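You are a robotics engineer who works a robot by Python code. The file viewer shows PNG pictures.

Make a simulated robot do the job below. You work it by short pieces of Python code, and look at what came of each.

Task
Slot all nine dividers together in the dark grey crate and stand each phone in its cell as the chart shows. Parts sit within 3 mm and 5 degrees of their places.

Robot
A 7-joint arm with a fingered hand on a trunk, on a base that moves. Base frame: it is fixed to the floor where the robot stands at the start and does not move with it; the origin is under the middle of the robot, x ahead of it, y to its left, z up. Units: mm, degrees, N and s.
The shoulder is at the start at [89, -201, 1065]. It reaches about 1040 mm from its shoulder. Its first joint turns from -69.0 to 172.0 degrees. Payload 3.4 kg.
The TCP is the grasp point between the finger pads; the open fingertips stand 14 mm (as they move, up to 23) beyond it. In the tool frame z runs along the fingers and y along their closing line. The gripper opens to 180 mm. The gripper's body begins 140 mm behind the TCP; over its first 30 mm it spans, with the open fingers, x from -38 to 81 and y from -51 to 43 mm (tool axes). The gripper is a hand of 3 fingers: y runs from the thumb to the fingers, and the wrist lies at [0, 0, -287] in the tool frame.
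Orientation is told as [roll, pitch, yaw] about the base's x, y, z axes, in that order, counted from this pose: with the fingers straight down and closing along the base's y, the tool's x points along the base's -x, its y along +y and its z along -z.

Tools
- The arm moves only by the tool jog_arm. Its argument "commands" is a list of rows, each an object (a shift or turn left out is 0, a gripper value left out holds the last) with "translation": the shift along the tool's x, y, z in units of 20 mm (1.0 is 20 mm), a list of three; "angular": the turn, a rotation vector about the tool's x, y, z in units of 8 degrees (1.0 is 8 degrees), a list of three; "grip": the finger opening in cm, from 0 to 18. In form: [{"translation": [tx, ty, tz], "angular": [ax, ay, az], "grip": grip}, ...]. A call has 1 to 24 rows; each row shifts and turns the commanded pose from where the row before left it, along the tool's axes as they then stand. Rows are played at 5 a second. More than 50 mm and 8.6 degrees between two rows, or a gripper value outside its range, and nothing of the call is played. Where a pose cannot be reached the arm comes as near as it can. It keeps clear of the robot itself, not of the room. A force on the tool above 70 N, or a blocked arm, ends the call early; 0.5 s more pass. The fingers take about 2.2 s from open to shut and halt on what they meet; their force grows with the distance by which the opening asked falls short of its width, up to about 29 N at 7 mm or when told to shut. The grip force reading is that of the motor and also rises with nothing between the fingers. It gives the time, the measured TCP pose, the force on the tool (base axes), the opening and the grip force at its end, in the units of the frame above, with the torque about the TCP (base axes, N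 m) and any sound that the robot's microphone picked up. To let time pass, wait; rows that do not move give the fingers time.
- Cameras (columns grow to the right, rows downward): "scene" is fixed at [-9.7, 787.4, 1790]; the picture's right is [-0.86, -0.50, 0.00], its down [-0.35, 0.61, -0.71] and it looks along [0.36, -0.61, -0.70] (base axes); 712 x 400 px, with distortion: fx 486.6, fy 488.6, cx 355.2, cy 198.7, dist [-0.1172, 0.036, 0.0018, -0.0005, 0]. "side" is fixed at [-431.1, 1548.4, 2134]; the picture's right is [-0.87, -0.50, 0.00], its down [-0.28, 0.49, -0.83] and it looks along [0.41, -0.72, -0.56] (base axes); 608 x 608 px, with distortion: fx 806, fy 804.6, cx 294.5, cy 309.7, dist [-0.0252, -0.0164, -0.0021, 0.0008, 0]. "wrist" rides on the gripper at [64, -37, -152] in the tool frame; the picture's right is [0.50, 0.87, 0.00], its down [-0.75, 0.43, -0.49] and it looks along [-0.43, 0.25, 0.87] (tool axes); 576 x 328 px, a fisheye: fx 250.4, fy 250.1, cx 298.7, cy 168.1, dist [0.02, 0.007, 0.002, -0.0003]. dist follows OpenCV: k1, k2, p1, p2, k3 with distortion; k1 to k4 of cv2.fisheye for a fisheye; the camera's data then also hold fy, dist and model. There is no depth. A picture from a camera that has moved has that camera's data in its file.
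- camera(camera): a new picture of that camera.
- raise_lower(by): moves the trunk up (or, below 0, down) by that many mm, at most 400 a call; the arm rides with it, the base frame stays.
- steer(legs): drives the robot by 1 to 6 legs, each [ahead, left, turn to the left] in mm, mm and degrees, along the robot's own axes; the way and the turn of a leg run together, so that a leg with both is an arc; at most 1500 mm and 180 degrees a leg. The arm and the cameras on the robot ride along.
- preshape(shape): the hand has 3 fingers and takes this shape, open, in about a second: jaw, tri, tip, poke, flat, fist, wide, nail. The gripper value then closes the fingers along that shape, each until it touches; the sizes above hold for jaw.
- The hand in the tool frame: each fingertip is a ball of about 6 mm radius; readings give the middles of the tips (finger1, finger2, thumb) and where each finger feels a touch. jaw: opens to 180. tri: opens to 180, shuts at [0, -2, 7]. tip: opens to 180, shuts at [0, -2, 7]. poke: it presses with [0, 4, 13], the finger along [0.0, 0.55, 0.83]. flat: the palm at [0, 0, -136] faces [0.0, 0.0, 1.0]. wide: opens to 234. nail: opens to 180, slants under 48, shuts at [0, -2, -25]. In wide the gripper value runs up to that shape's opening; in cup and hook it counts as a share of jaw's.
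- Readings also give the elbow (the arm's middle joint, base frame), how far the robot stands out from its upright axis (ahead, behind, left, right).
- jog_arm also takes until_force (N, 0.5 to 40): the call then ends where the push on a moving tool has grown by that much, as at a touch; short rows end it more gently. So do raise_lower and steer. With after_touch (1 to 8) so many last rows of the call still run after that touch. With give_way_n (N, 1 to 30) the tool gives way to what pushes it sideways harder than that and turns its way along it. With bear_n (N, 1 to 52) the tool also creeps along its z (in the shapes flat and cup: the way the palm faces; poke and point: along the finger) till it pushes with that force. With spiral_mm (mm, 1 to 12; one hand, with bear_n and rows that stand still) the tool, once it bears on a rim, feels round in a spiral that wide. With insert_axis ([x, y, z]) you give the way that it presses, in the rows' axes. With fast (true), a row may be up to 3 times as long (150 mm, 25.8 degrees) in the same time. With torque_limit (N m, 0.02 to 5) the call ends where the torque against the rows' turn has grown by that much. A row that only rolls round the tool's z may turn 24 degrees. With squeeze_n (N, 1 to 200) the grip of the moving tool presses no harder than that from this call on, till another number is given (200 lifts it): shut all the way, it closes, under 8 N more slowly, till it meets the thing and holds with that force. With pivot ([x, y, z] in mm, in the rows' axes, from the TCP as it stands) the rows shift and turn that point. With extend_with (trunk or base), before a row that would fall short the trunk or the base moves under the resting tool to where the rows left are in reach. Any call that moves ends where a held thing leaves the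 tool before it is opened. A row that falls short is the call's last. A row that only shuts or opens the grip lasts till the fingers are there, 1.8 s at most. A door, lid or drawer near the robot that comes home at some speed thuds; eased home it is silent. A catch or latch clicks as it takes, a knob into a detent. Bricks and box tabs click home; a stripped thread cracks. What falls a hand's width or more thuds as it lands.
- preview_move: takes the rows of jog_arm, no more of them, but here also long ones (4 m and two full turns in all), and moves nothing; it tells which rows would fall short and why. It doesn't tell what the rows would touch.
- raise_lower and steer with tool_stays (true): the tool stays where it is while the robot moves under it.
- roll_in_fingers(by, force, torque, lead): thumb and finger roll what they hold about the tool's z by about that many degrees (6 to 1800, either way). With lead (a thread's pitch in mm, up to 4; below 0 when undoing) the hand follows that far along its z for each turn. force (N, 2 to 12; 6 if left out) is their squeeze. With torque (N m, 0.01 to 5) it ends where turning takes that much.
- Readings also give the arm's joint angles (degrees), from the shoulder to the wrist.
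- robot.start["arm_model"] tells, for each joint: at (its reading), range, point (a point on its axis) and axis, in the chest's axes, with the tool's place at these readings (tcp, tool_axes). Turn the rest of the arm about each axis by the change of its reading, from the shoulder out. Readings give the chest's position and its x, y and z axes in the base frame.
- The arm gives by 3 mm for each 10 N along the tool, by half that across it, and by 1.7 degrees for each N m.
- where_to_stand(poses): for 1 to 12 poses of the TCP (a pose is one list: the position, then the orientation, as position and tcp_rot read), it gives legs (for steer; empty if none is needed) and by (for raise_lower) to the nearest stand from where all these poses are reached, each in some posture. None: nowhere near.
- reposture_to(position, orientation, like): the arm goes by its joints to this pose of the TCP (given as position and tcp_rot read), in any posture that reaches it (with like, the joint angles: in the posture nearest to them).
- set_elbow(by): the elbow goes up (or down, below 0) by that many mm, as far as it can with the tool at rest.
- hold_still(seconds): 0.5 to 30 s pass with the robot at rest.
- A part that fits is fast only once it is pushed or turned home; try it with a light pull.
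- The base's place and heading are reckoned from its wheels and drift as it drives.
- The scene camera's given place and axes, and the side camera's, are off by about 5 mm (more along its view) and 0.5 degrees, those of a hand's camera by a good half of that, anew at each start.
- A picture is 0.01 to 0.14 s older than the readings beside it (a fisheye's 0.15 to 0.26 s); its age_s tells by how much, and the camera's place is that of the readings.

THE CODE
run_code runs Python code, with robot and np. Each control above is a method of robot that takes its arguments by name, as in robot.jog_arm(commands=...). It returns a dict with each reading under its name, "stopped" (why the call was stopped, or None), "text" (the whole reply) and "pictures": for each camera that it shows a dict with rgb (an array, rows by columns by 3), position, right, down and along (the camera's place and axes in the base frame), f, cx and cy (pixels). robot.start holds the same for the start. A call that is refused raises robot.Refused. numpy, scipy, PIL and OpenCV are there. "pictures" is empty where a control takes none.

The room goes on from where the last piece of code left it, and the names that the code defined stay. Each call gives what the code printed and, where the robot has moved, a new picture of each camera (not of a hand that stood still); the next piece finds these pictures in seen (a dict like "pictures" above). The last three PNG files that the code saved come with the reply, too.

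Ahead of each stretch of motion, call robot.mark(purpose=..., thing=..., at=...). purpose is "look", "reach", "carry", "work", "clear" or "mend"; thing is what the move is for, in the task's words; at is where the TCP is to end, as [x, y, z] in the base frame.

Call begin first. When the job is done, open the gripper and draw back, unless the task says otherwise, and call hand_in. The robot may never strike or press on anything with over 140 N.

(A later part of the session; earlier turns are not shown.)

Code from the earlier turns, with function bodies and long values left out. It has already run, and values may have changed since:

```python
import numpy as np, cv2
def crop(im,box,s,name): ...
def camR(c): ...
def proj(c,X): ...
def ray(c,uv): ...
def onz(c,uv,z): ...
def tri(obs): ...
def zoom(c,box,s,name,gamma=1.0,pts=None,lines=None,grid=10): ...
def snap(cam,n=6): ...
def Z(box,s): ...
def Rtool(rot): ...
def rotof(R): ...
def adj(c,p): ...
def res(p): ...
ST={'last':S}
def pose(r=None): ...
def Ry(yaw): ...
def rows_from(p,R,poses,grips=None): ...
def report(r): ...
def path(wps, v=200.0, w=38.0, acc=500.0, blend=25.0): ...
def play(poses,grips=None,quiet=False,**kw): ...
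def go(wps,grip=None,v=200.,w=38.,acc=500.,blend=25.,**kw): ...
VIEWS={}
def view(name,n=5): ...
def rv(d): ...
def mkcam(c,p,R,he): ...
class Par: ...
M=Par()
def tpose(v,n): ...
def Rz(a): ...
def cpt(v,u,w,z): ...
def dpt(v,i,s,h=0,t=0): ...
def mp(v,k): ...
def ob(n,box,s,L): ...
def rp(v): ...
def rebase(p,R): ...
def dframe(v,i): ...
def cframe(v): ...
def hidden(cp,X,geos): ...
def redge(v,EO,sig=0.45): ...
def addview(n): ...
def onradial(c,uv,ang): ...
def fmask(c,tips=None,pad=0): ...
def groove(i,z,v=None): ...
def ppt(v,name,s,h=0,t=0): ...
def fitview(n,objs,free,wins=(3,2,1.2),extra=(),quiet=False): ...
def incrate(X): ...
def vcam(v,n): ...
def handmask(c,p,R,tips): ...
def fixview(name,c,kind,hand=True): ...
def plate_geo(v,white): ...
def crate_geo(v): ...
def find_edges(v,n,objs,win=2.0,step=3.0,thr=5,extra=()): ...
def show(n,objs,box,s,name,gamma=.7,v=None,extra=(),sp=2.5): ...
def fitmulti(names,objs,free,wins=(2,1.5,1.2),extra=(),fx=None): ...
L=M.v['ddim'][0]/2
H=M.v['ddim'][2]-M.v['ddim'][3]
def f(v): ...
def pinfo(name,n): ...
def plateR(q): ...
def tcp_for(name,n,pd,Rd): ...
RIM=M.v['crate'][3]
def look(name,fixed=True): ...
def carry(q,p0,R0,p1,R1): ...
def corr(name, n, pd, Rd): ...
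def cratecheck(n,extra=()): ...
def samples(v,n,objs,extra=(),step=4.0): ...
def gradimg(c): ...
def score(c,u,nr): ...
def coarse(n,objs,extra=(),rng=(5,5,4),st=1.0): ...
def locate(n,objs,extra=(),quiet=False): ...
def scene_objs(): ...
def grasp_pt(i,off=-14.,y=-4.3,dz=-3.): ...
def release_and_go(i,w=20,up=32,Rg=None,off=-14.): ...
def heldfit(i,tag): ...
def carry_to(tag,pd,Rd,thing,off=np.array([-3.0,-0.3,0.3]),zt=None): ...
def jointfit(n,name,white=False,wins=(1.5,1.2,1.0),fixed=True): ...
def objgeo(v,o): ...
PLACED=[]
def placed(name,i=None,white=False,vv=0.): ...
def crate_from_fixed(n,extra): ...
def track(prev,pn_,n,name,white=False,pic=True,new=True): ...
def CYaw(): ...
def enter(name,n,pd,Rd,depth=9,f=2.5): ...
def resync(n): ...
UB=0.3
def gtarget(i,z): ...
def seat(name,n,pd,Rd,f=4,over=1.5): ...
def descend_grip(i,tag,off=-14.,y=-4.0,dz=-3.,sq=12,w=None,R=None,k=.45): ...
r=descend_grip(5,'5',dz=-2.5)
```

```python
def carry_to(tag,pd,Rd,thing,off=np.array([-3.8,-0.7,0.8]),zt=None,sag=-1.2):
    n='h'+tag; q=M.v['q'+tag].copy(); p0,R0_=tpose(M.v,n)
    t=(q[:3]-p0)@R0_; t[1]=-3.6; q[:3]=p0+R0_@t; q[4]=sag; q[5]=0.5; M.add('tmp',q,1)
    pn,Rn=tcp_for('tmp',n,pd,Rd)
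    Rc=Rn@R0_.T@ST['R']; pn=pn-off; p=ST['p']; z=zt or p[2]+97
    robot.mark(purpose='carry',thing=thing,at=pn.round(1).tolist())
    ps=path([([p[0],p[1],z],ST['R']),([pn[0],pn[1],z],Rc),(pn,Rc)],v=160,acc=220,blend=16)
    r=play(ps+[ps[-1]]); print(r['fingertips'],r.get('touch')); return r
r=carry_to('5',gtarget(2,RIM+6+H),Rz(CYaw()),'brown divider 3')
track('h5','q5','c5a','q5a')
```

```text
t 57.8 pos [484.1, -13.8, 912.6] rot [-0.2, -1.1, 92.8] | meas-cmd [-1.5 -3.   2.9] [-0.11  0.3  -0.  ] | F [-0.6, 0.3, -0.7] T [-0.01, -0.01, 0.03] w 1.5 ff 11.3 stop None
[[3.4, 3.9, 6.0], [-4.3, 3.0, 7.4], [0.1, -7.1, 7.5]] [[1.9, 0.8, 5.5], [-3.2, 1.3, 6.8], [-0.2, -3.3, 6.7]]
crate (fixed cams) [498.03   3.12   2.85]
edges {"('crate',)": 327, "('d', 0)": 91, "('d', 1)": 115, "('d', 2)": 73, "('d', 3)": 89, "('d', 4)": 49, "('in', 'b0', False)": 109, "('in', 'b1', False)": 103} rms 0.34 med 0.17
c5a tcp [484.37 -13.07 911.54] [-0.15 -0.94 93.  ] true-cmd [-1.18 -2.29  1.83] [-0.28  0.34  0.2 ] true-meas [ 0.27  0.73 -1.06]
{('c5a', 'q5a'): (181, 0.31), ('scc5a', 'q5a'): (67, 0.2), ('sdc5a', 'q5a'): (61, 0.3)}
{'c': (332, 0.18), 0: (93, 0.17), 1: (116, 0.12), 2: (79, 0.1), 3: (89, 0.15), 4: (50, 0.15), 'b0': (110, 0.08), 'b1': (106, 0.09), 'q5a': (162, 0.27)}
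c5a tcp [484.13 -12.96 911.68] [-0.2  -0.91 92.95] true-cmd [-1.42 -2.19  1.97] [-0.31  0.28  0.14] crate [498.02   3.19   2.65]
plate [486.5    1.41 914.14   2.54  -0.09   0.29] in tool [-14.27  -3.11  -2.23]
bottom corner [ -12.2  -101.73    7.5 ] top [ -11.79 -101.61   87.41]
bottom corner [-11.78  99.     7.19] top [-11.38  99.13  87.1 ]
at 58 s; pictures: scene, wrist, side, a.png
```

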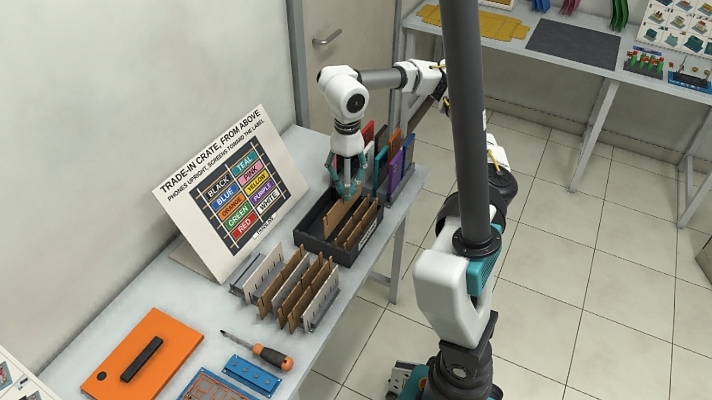

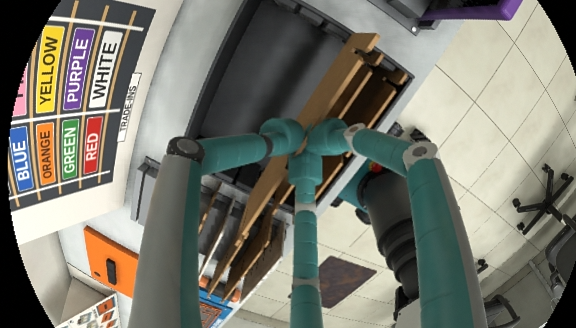

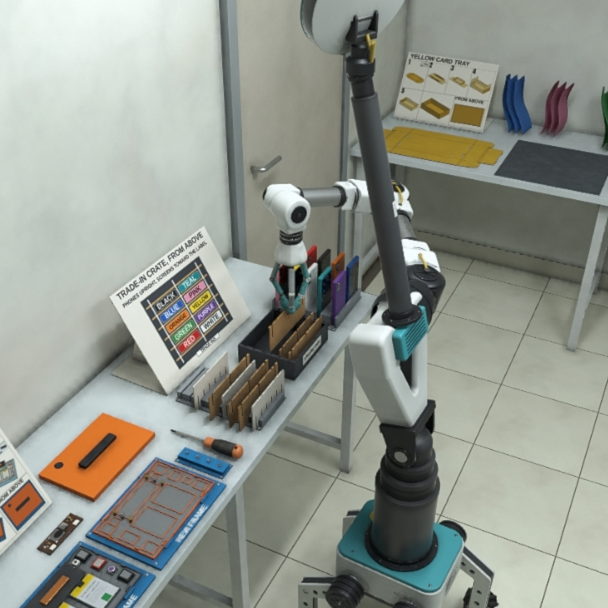

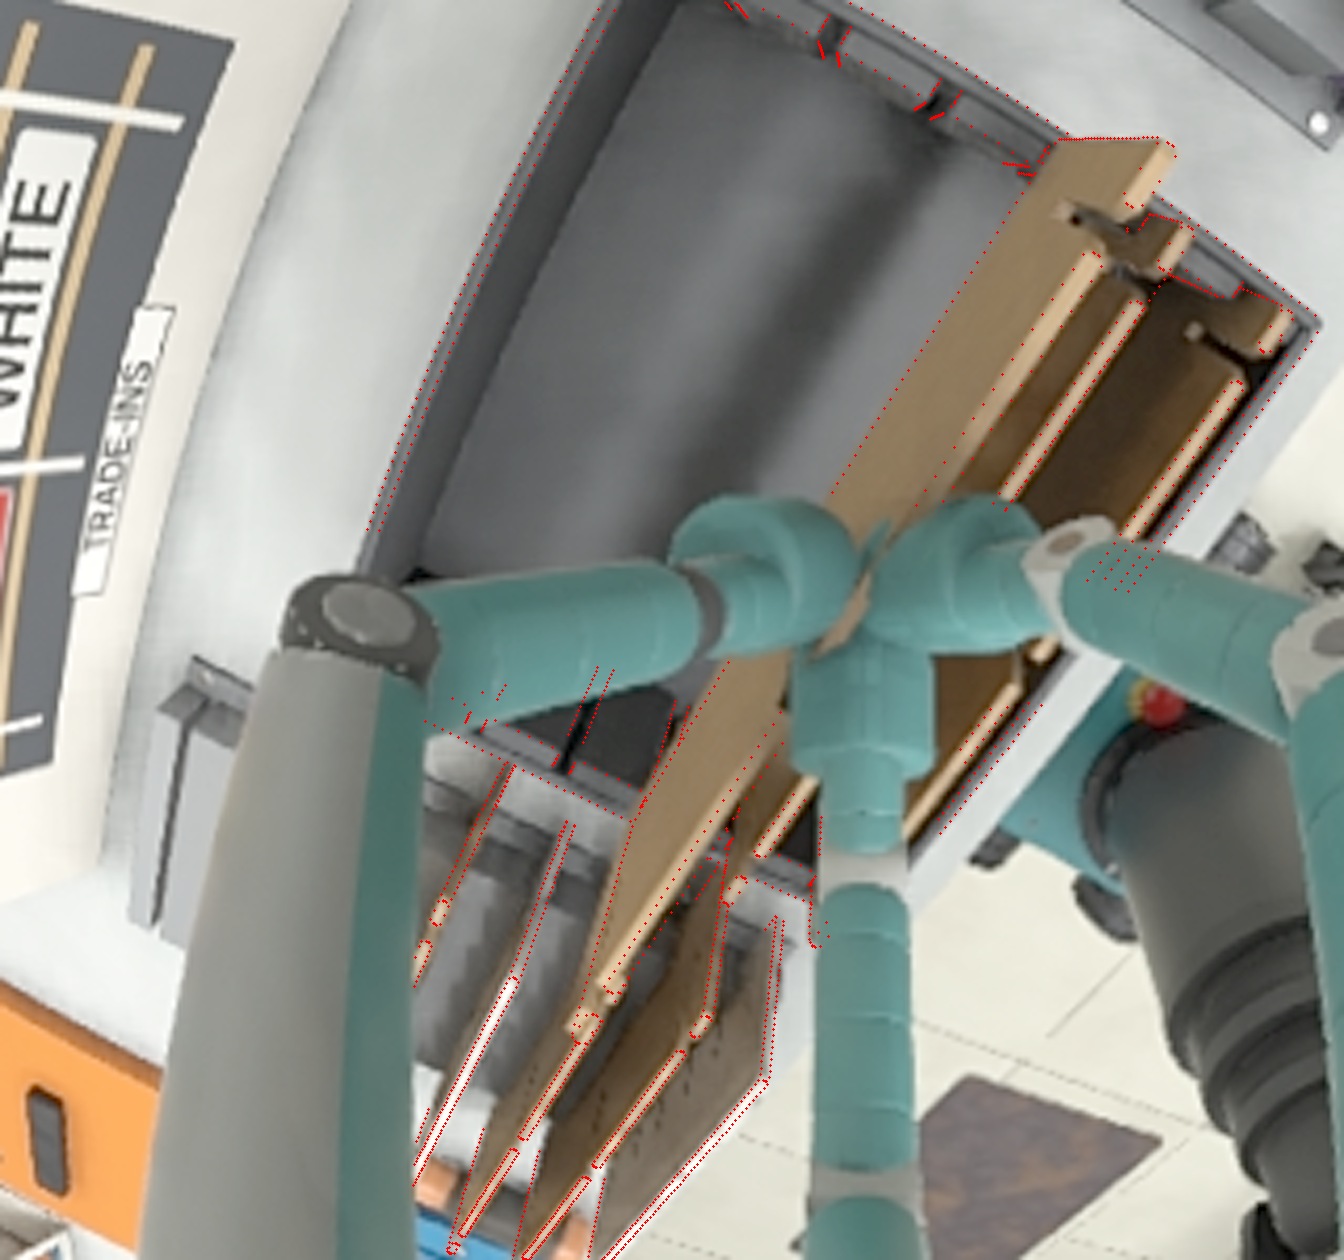

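```python
def coarse_plate(n,name,white,extra):
    X,nr,cam=samples(M.v,n,[('p',name,white)],extra,step=3); q=M.v[name].copy(); Xl=(X-q[:3])@plateR(q); c=VIEWS[n]; best=[]
    nx=Rz(q[3])[:,0]
    for dx in np.arange(-2,2.01,.5):
        for dy in np.arange(-1.5,1.51,.3):
            for dl in np.arange(-2.5,2.51,.5):
                k=q.copy(); k[:3]+=nx*dx; k[3]+=dy; k[5]+=dl
                best.append((score(c,proj(cam,Xl@plateR(k).T+k[:3]),nr),k))
    best.sort(key=lambda x:-x[0]); M.v[name]=best[0][1]
def track(prev,pn_,n,name,white=False,pic=True,new=True,sag=0.):
    objs=scene_objs(); 
    if new: look(n)
    held=[('p',name,white)]
    M.add(name,carry(M.v[pn_],*tpose(M.v,prev),*tpose(M.v,n)),10)
    crate_from_fixed(n,objs[1:]+held)
    locate(n,objs,held,quiet=True)
    q=carry(M.v[pn_],*tpose(M.v,prev),*tpose(M.v,n)); q[4]+=sag
    M.add(name,q,np.array([5,1.5,1.5,3,1.5,5]) if not white else np.array([2,3,1.5,3,1.5,5]))
    coarse_plate(n,name,white,objs)
    fitmulti([n,'sc'+n,'sd'+n],held,[name],wins=(2,1.5,1.2),extra=objs)
    jointfit(n,name,white,wins=(1.2,1.0))
    if pic: show(n,objs+held,(160,0,440,280),4,'a.png',.6)
track('h5','q5','c5a','q5a',new=False,sag=-1.2)
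```

```text
crate (fixed cams) [498.03   3.12   2.85]
{('c5a', 'q5a'): (245, 0.12), ('scc5a', 'q5a'): (66, 0.11), ('sdc5a', 'q5a'): (62, 0.23)}
{'c': (333, 0.19), 0: (95, 0.2), 1: (116, 0.11), 2: (92, 0.11), 3: (89, 0.14), 4: (50, 0.15), 'b0': (112, 0.09), 'b1': (107, 0.09), 'q5a': (245, 0.12)}
c5a tcp [483.99 -12.89 911.64] [-0.24 -0.9  92.93] true-cmd [-1.56 -2.11  1.93] [-0.32  0.25  0.13] crate [497.95   3.25   2.63]
plate [487.25   1.55 913.76   1.82  -0.49   0.38] in tool [-14.28  -4.    -1.88]
bottom corner [ -12.74 -102.25    7.83] top [ -12.2  -101.57   87.73]
bottom corner [-9.88 98.46  6.11] top [-9.34 99.14 86.01]
at 58 s; pictures: a.png
```

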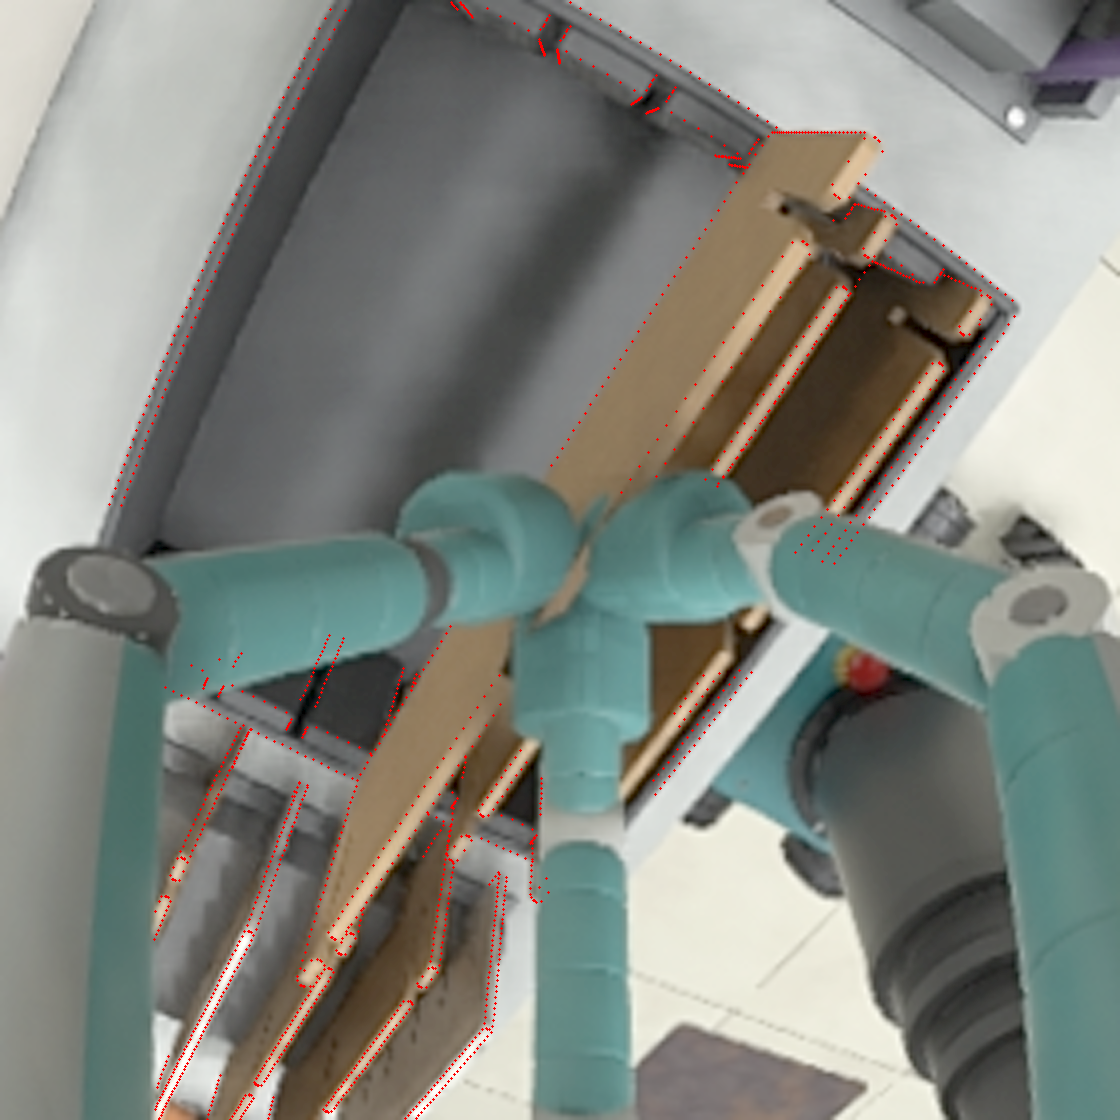

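```python
def to_rim(name,n,pd,Rd):
    pn,Rn=corr(name,n,pd,Rd); ps=path([(pn,Rn)],v=15,w=5,acc=60)
    return play(ps+[ps[-1]],until_force=3)
r=to_rim('q5a','c5a',gtarget(2,RIM+2.5+H),Rz(CYaw()))
track('c5a','q5a','c5b','q5b',pic=False)
```

```text
t 59.0 pos [484.5, -11.0, 905.8] rot [-0.7, -1.4, 93.3] | meas-cmd [ 1.3 -1.3  0.7] [-0.3   0.18 -0.33] | F [-0.4, 0.5, -1.0] T [-0.02, 0.01, 0.01] w 1.1 ff 12.2 stop None
crate (fixed cams) [498.01   3.01   2.76]
{('c5b', 'q5b'): (241, 0.11), ('scc5b', 'q5b'): (67, 0.16), ('sdc5b', 'q5b'): (64, 0.36)}
{'c': (339, 0.19), 0: (90, 0.18), 1: (117, 0.11), 2: (86, 0.12), 3: (84, 0.15), 4: (49, 0.16), 'b0': (119, 0.08), 'b1': (104, 0.09), 'q5b': (241, 0.12)}
c5b tcp [482.79 -11.37 907.39] [-0.73 -1.27 93.44] true-cmd [-0.38 -1.66  2.29] [-0.42  0.14 -0.19] crate [497.85   2.92   2.63]
plate [485.79   2.98 909.41   2.67   0.05  -0.18] in tool [-14.18  -3.88  -1.66]
bottom corner [-11.72 -99.69   2.53] top [-11.97 -99.76  82.43]
bottom corner [-11.86 101.05   2.7 ] top [-12.11 100.98  82.61]
at 59 s; pictures: scene, wrist, side
```

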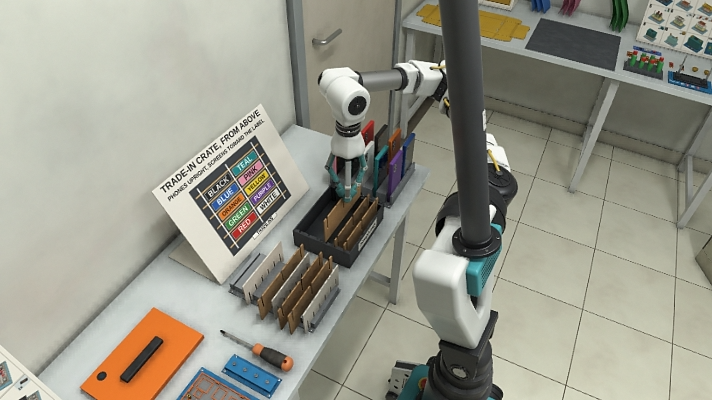

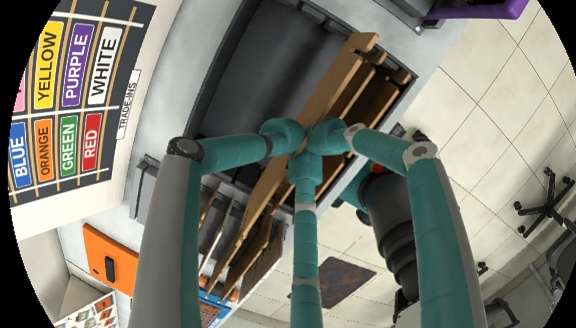

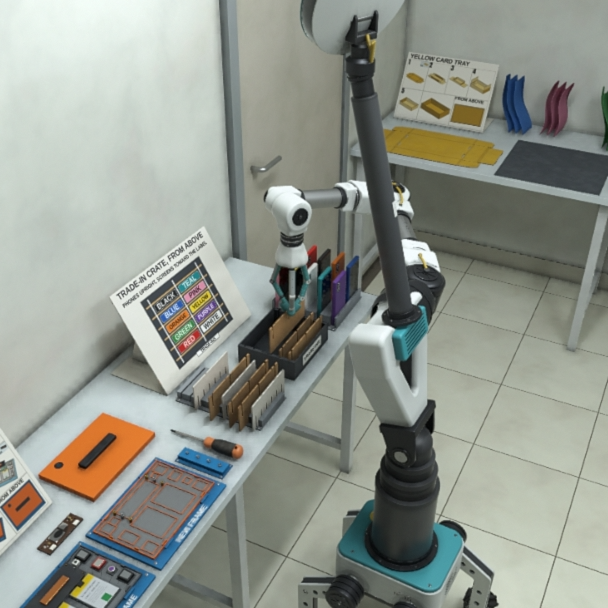

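```python
def enter(name,n,pd,Rd,depth=10,f=2.5):
    pd=np.array(pd); pd[2]=M.v[name][2]
    pn,Rn=corr(name,n,pd,Rd)
    return play([(pn,Rn)]+[(pn+[0,0,-depth*k],Rn) for k in(.08,.3,.6,.87,1)],until_force=f)
r=enter('q5b','c5b',gtarget(2,0)+[0,-.2,0],Rz(CYaw()))
track('c5b','q5b','c5c','q5c',pic=False)
if r['stopped']: resync('c5c')
```

```text
t 60.8 pos [481.2, -12.0, 899.5] rot [-0.7, -1.4, 93.3] | meas-cmd [-0.7 -1.4  4.4] [-0.24  0.   -0.29] | F [-0.5, 0.1, 0.3] T [-0.02, 0.01, -0.03] w 1.3 ff 12.2 stop stopped in row 6: the force on the tool changed by as much as was asked; the commanded pose now lies on the row's line, as far along as the tool got
crate (fixed cams) [497.94   3.21   2.77]
{('c5c', 'q5c'): (240, 0.12), ('scc5c', 'q5c'): (58, 0.16), ('sdc5c', 'q5c'): (62, 0.24)}
{'c': (346, 0.17), 0: (107, 0.25), 1: (112, 0.12), 2: (82, 0.11), 3: (73, 0.16), 4: (33, 0.27), 'b0': (123, 0.07), 'b1': (112, 0.09), 'q5c': (240, 0.12)}
c5c tcp [480.03 -11.37 899.02] [-0.65 -1.28 93.45] true-cmd [-1.88 -0.8   3.9 ] [-0.36  0.05 -0.14] crate [497.86   3.28   2.62]
plate [483.15   3.01 901.47   2.59  -0.14  -0.58] in tool [-14.22  -4.01  -2.09]
bottom corner [ -13.95 -100.17   -5.07] top [-14.75 -99.97  74.83]
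bottom corner [-13.86 100.57  -5.57] top [-14.66 100.77  74.33]
at 61 s; pictures: scene, wrist, side
```

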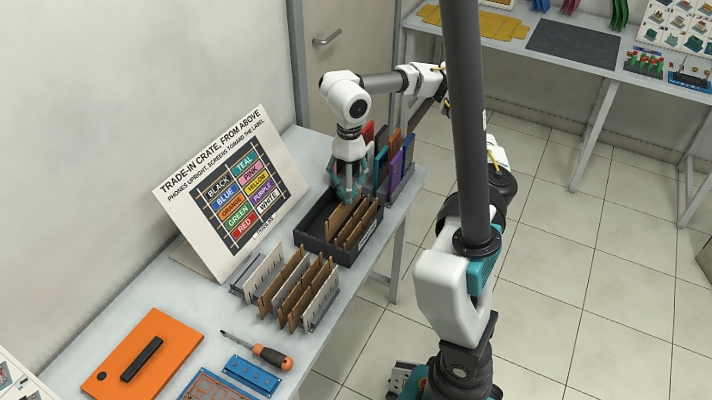

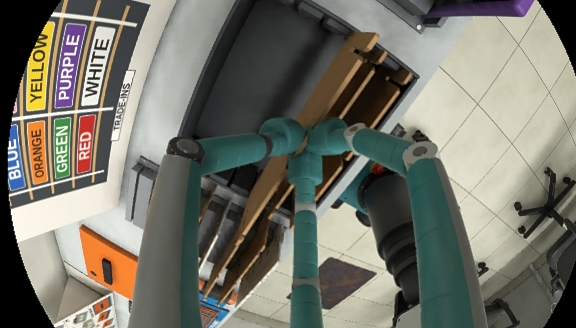

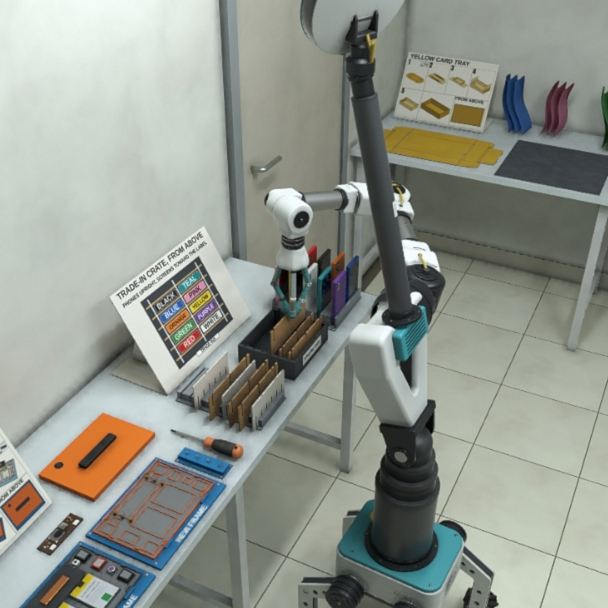

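```python
for o_ in PLACED: print(o_[1],M.v[o_[1]].round(2))
def seat(name,n,pd,Rd,f=4,over=2.0):
    pd=np.array(pd); pd[2]=M.v[name][2]
    pn,Rn=corr(name,n,pd,Rd); dz=pd[2]-(RIM+21.6)+over
    robot.mark(purpose='carry',thing='divider into the crate',at=(pn-[0,0,dz]).round(1).tolist())
    ps=[(pn,Rn)]; keep=ST['p'],ST['R']; ST['p'],ST['R']=pn,Rn
    ps+=path([(pn-[0,0,dz],Rn)],v=25,acc=60); ST['p'],ST['R']=keep
    return play(ps,until_force=f)
r=seat('q5c','c5c',gtarget(2,0),Rz(CYaw()))
track('c5c','q5c','c5d','q5d',pic=False)
if r['stopped']: resync('c5d')
```

```text
b0 [-68.75   1.01  21.69  -0.03  -0.05  -0.34]
b1 [-40.53  -0.43  21.59  -0.02   0.    -0.06]
t 64.6 pos [482.8, -11.3, 846.7] rot [-0.1, -1.8, 93.3] | meas-cmd [-0.5 -0.4  3. ] [ 0.01  0.04 -0.3 ] | F [-0.6, -0.3, 1.8] T [0.01, -0.02, 0.03] w 1.4 ff 12.4 stop stopped in row 15: the force on the tool changed by as much as was asked; the commanded pose now lies on the row's line, as far along as the tool got
crate (fixed cams) [497.91   3.2    2.8 ]
{('c5d', 'q5d'): (223, 0.09), ('scc5d', 'q5d'): (27, 0.18), ('sdc5d', 'q5d'): (17, 0.38)}
{'c': (393, 0.2), 0: (85, 0.15), 1: (86, 0.15), 2: (87, 0.12), 3: (56, 0.13), 4: (6, 0.55), 6: (39, 0.12), 'b0': (141, 0.08), 'b1': (171, 0.09), 'q5d': (236, 0.08)}
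c5d tcp [481.   -12.27 846.46] [ 0.03 -1.64 93.57] true-cmd [-2.3  -1.36  2.72] [-0.16  0.16 -0.02] crate [497.91   2.79   2.55]
plate [484.32   2.1  848.79   2.57   0.08   0.21] in tool [-14.2   -4.2   -1.93]
bottom corner [ -13.87 -100.35  -58.15] top [ -13.57 -100.46   21.76]
bottom corner [-13.95 100.39 -57.86] top [-13.65 100.28  22.04]
at 65 s; pictures: scene, wrist, side
```

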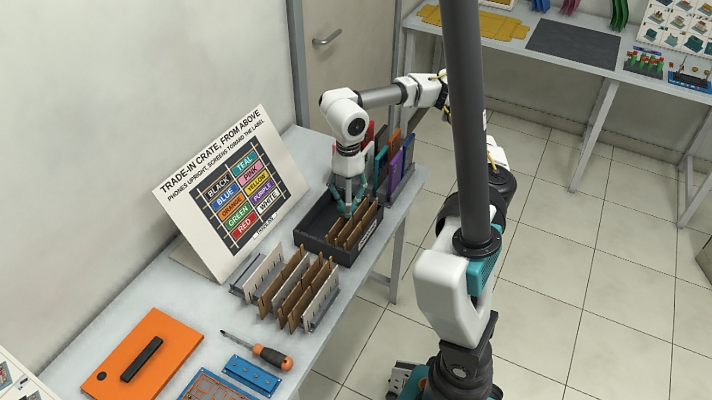

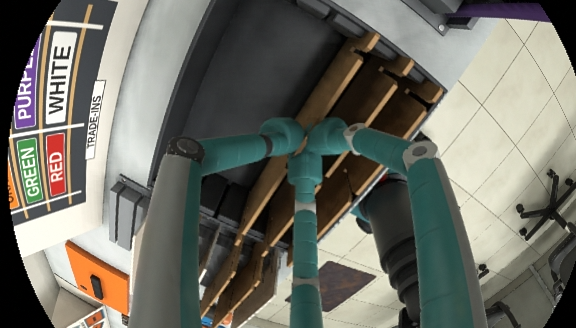

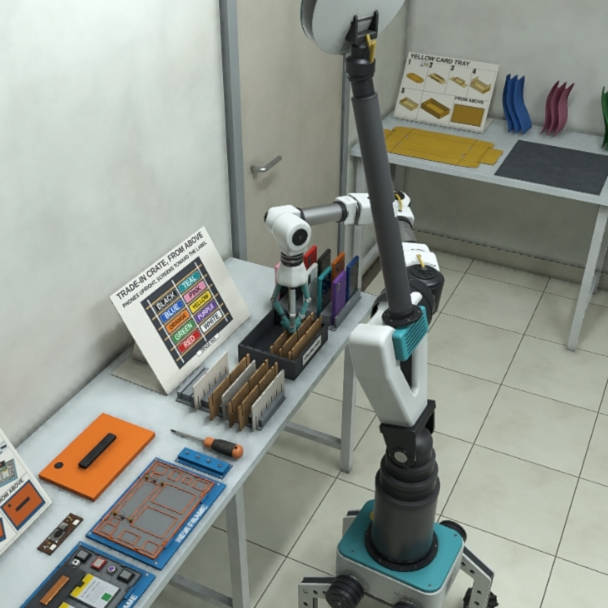

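```python
UB=0.2
placed('b2',2)
def fetch(i,tag,gi,label,w=19,dz=-3.5):
    r=release_and_go(i,w=w)
    look('a'+tag,False); locate('a'+tag,scene_objs())
    r=descend_grip(i,tag,dz=dz)
    if r['stopped']: return False
    heldfit(i,tag)
    if None in (r.get('touch') or [None]): print('touch missing'); return False
    r=carry_to(tag,gtarget(gi,RIM+6+H),Rz(CYaw()),label,off=np.array([-2.5,-1.3,1.3]))
    track('h'+tag,'q'+tag,'c'+tag+'a','q'+tag+'a',sag=-1.2)
    return True
fetch(4,'4',3,'brown divider 4')
```

```text
t 69.5 pos [509.4, 233.8, 872.9] rot [0.2, -0.3, 93.1] | meas-cmd [-2.7 -1.4  1.9] [0.29 0.22 0.1 ] | F [-0.7, -0.1, -0.5] T [0.0, 0.0, -0.05] w 18.4 ff 0.0 stop None
edges {"('crate',)": 142, "('d', 0)": 102, "('d', 1)": 141, "('d', 2)": 152, "('d', 3)": 90, "('d', 4)": 220, "('d', 6)": 96, "('in', 'b0', False)": 72, "('in', 'b1', False)": 47, "('in', 'b2', False)": 13} rms 0.25 med 0.12
a4 tcp [508.77 235.22 872.95] [ 0.2  -0.2  93.25] true-cmd [-3.28  0.06  1.95] [0.19 0.21 0.25] true-meas [-0.63  1.42  0.05]
t 71.4 pos [511.8, 233.4, 845.6] rot [0.0, 0.0, 93.1] | meas-cmd [-0.2 -2.   2.2] [0.  0.  0.1] | F [-0.3, -0.5, 0.4] T [-0.03, -0.02, 0.01] w 18.4 ff 0.0 stop None
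edges {"('crate',)": 121, "('d', 0)": 92, "('d', 1)": 155, "('d', 2)": 167, "('d', 3)": 107, "('d', 4)": 257, "('d', 6)": 83, "('in', 'b0', False)": 63, "('in', 'b1', False)": 54, "('in', 'b2', False)": 20} rms 0.26 med 0.12
g4 tcp [510.61 235.37 845.53] [ 0.02  0.08 93.27] true-cmd [-1.42 -0.03  2.13] [-0.08  0.02  0.27] true-meas [-1.19  1.97 -0.07]
shift [0.44 0.   0.  ]
t 73.1 pos [511.9, 233.4, 845.3] rot [0.0, 0.0, 93.1] | meas-cmd [-0.1 -2.   1.9] [0.  0.  0.1] | F [0.7, -0.6, -0.1] T [-0.02, 0.01, 0.0] w 1.3 ff 12.2 stop None
[[5.8, 4.0, 6.9], [-4.3, 3.9, 7.2], [0.9, -5.6, 7.0]] [[3.1, 2.0, 7.8], [-2.0, 1.7, 6.6], [-0.3, -3.5, 7.4]]
edges {"('crate',)": 120, "('d', 0)": 98, "('d', 1)": 127, "('d', 2)": 155, "('d', 3)": 108, "('d', 6)": 64, "('in', 'b0', False)": 65, "('in', 'b1', False)": 53, "('in', 'b2', False)": 22} rms 0.28 med 0.12
h4 tcp [510.74 235.2  844.02] [ 0.    0.09 93.26] true-cmd [-1.3  -0.2   0.62] [-0.09 -0.    0.26] true-meas [-1.16  1.8  -1.28]
edges {"('p', 'q4', False)": 216} rms 0.26 med 0.15
plate [513.02 249.37 846.96   2.93  -0.15  -0.17] in tool [-14.01  -3.09  -2.96]
t 76.8 pos [510.9, -10.4, 908.6] rot [-0.2, -1.0, 92.6] | meas-cmd [-0.4 -1.   0.4] [-0.21  0.29 -0.01] | F [-0.1, 0.2, 0.1] T [0.0, 0.02, 0.01] w 3.2 ff 11.6 stop None
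[[4.7, 3.6, 6.1], [-3.6, 3.2, 7.1], [-0.2, -6.9, 7.0]] [[2.7, 0.5, 6.3], [-3.3, 1.1, 6.8], [0.9, -3.8, 6.8]]
crate (fixed cams) [497.94   3.26   2.82]
{('c4a', 'q4a'): (245, 0.13), ('scc4a', 'q4a'): (60, 0.21), ('sdc4a', 'q4a'): (65, 0.36)}
{'c': (360, 0.22), 0: (65, 0.13), 1: (117, 0.14), 2: (115, 0.1), 3: (66, 0.12), 6: (2, 0.27), 'b0': (107, 0.08), 'b1': (93, 0.13), 'b2': (111, 0.1), 'q4a': (243, 0.12)}
c4a tcp [509.62 -10.36 910.34] [-0.17 -0.95 92.87] true-cmd [-1.73 -0.96  2.1 ] [-0.27  0.32  0.25] crate [498.01   3.1    2.6 ]
plate [512.92   4.08 913.94   2.76  -0.07   0.18] in tool [-14.32  -4.03  -3.35]
bottom corner [  14.96 -100.16    7.26] top [  15.21 -100.06   87.17]
bottom corner [ 14.42 100.58   7.02] top [ 14.67 100.67  86.93]
at 77 s; pictures: scene, wrist, side, a.png
```

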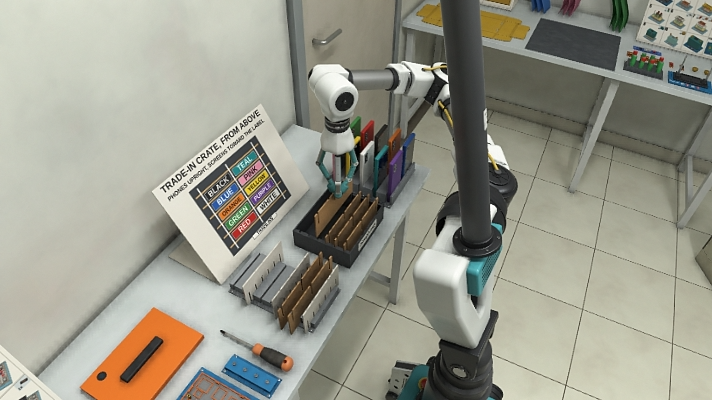

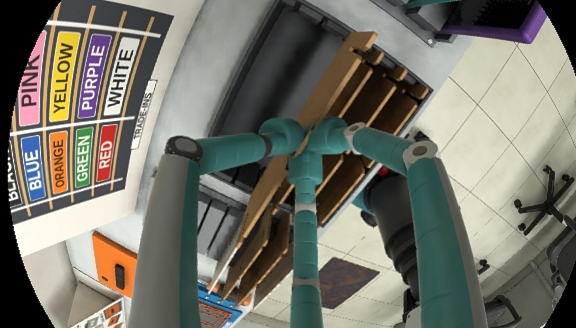

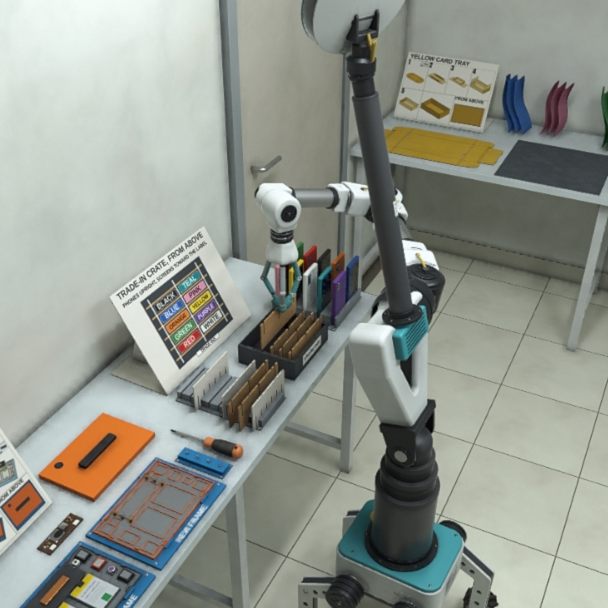

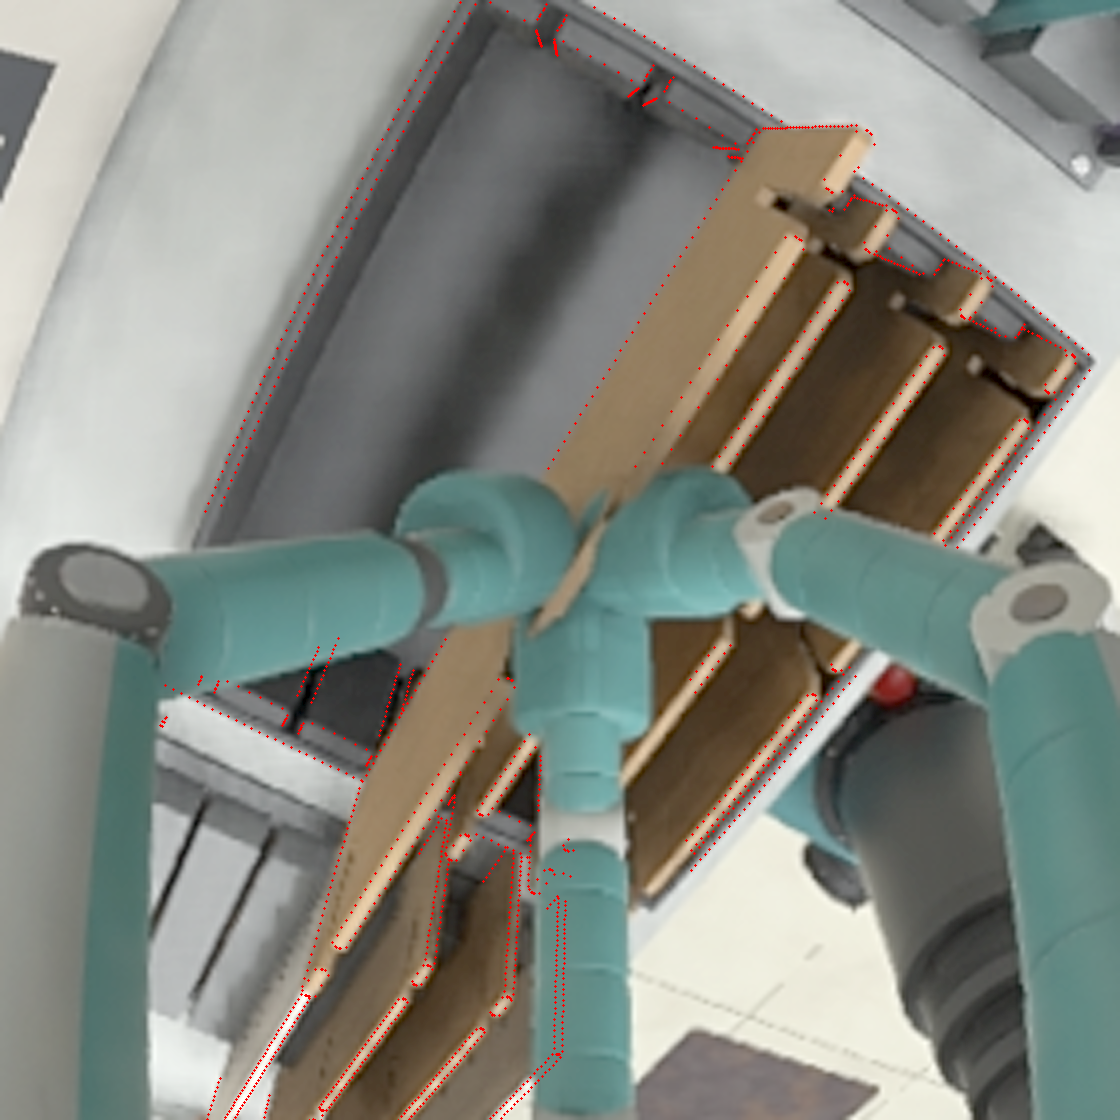

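```python
_fm=fmask
def fmask(c,tips=None,pad=0):
    tips=np.array(c['tips'] if tips is None else tips); ang=np.radians([30,150,-90]); r=np.maximum(np.hypot(tips[:,0],tips[:,1]),5)
    return _fm(c,np.stack([r*np.cos(ang),r*np.sin(ang),tips[:,2]],1),pad)
def insert(tag,gi):
    r=to_rim('q'+tag+'a','c'+tag+'a',gtarget(gi,RIM+2.5+H),Rz(CYaw()))
    track('c'+tag+'a','q'+tag+'a','c'+tag+'b','q'+tag+'b',pic=False)
    if r['stopped']: return
    r=enter('q'+tag+'b','c'+tag+'b',gtarget(gi,0),Rz(CYaw()),depth=11,f=3)
    track('c'+tag+'b','q'+tag+'b','c'+tag+'c','q'+tag+'c',pic=False)
    if r['stopped']: resync('c'+tag+'c')
    zs=[incrate(ppt(M.v,'q'+tag+'c',s*L,H))[2] for s in(-1,1)]
    if max(zs)>-4: print('NOT IN',zs); return
    r=seat('q'+tag+'c','c'+tag+'c',gtarget(gi,0),Rz(CYaw()))
    track('c'+tag+'c','q'+tag+'c','c'+tag+'d','q'+tag+'d',pic=True)
    if r['stopped']: resync('c'+tag+'d')
insert('4',3)
```

```text
t 77.7 pos [509.7, -10.7, 904.6] rot [-0.7, -1.3, 92.7] | meas-cmd [-0.5 -1.   1. ] [ 0.03 -0.02  0.23] | F [-0.1, -0.2, 0.2] T [-0.02, -0.01, 0.02] w 3.2 ff 12.3 stop None
crate (fixed cams) [497.97   3.19   2.78]
{('c4b', 'q4b'): (239, 0.13), ('scc4b', 'q4b'): (60, 0.25), ('sdc4b', 'q4b'): (56, 0.27)}
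{'c': (364, 0.21), 0: (67, 0.12), 1: (117, 0.12), 2: (122, 0.12), 3: (68, 0.11), 'b0': (119, 0.08), 'b1': (94, 0.07), 'b2': (103, 0.1), 'q4b': (239, 0.13)}
c4b tcp [508.84 -10.45 905.25] [-0.45 -1.23 92.83] true-cmd [-1.36 -0.71  1.69] [-0.05  0.23  0.37] crate [497.97   3.15   2.58]
plate [512.1    3.82 908.62   2.68   0.38  -0.15] in tool [-14.16  -3.99  -3.04]
bottom corner [ 14.54 -99.81   1.16] top [  14.33 -100.34   81.07]
bottom corner [ 14.17 100.93   2.5 ] top [ 13.96 100.39  82.4 ]
t 79.4 pos [511.4, -11.5, 901.0] rot [-0.4, -0.9, 92.4] | meas-cmd [ 1.6 -1.7  8.3] [0.01 0.13 0.04] | F [0.4, -0.8, -0.3] T [-0.04, 0.0, 0.02] w 3.5 ff 12.1 stop stopped in row 6: the force on the tool changed by as much as was asked; the commanded pose now lies on the row's line, as far along as the tool got
crate (fixed cams) [498.34   0.55   2.34]
{('c4c', 'q4c'): (234, 0.13), ('scc4c', 'q4c'): (66, 0.15), ('sdc4c', 'q4c'): (64, 0.28)}
{'c': (376, 0.24), 0: (67, 0.14), 1: (117, 0.12), 2: (121, 0.11), 3: (79, 0.09), 'b0': (123, 0.07), 'b1': (102, 0.07), 'b2': (109, 0.09), 'q4c': (233, 0.12)}
c4c tcp [508.3  -11.53 899.54] [-0.27 -0.83 92.51] true-cmd [-1.54 -1.72  6.87] [-0.07  0.25  0.15] crate [498.55   0.65   2.23]
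plate [512.04   3.01 902.96   2.1   -0.5    0.13] in tool [-14.41  -4.39  -3.2 ]
bottom corner [ 13.16 -99.23  -2.95] top [ 13.34 -98.53  76.96]
bottom corner [ 13.61 101.5   -4.71] top [ 13.8 102.2  75.2]
NOT IN [np.float64(-2.95), np.float64(-4.71)]
at 79 s; pictures: scene, wrist, side
```

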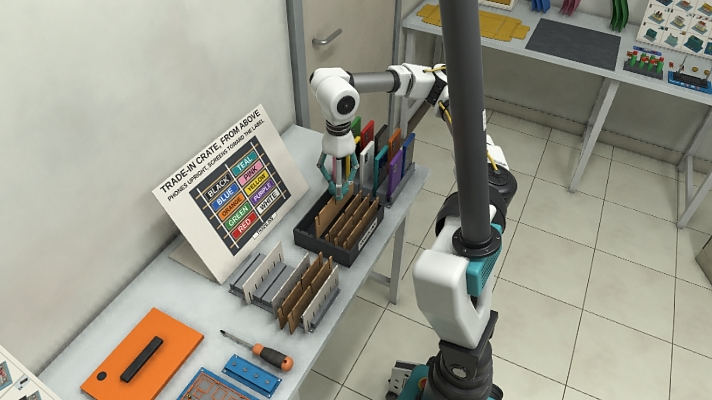

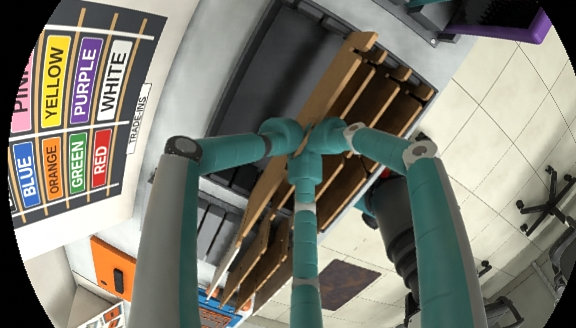

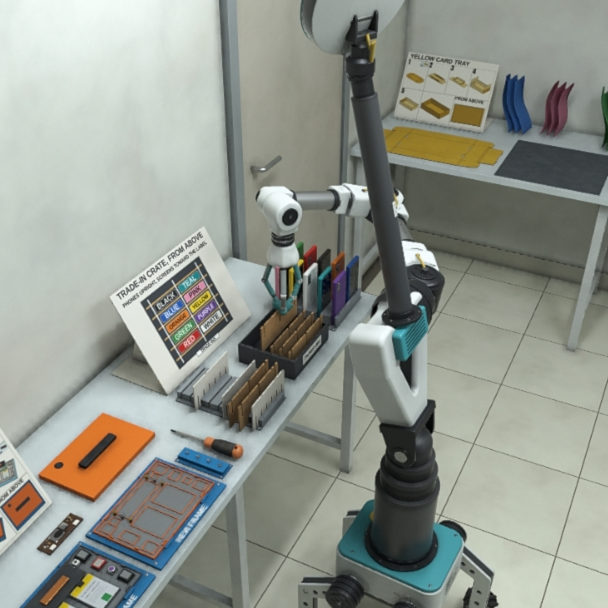

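```python
r=seat('q4c','c4c',gtarget(3,0),Rz(CYaw()))
track('c4c','q4c','c4d','q4d',pic=True)
if r['stopped']: resync('c4d')
```

```text
t 82.8 pos [508.1, -14.9, 846.8] rot [-0.8, -1.2, 92.4] | meas-cmd [-2.1 -3.3  4.2] [-0.18 -0.14 -0.1 ] | F [1.9, 0.0, 2.9] T [-0.02, -0.01, 0.0] w 1.8 ff 11.9 stop None
crate (fixed cams) [497.42   0.26   2.17]
{('c4d', 'q4d'): (224, 0.09), ('scc4d', 'q4d'): (25, 0.22), ('sdc4d', 'q4d'): (20, 0.34)}
{'c': (310, 0.25), 0: (17, 0.07), 1: (69, 0.08), 2: (78, 0.08), 3: (86, 0.13), 'b0': (140, 0.08), 'b1': (139, 0.08), 'b2': (170, 0.08), 'q4d': (225, 0.09)}
c4d tcp [507.06 -14.41 845.93] [-0.87 -1.17 92.52] true-cmd [-3.13 -2.8   3.3 ] [-0.21 -0.22  0.02] crate [497.46   0.27   2.05]
plate [510.     0.17 849.94   2.13  -0.21  -1.35] in tool [-14.52  -3.63  -3.66]
bottom corner [  14.53 -101.2   -56.46] top [  12.65 -100.91   23.42]
bottom corner [ 14.27  99.53 -57.19] top [12.39 99.82 22.69]
at 83 s; pictures: scene, wrist, side, a.png
```

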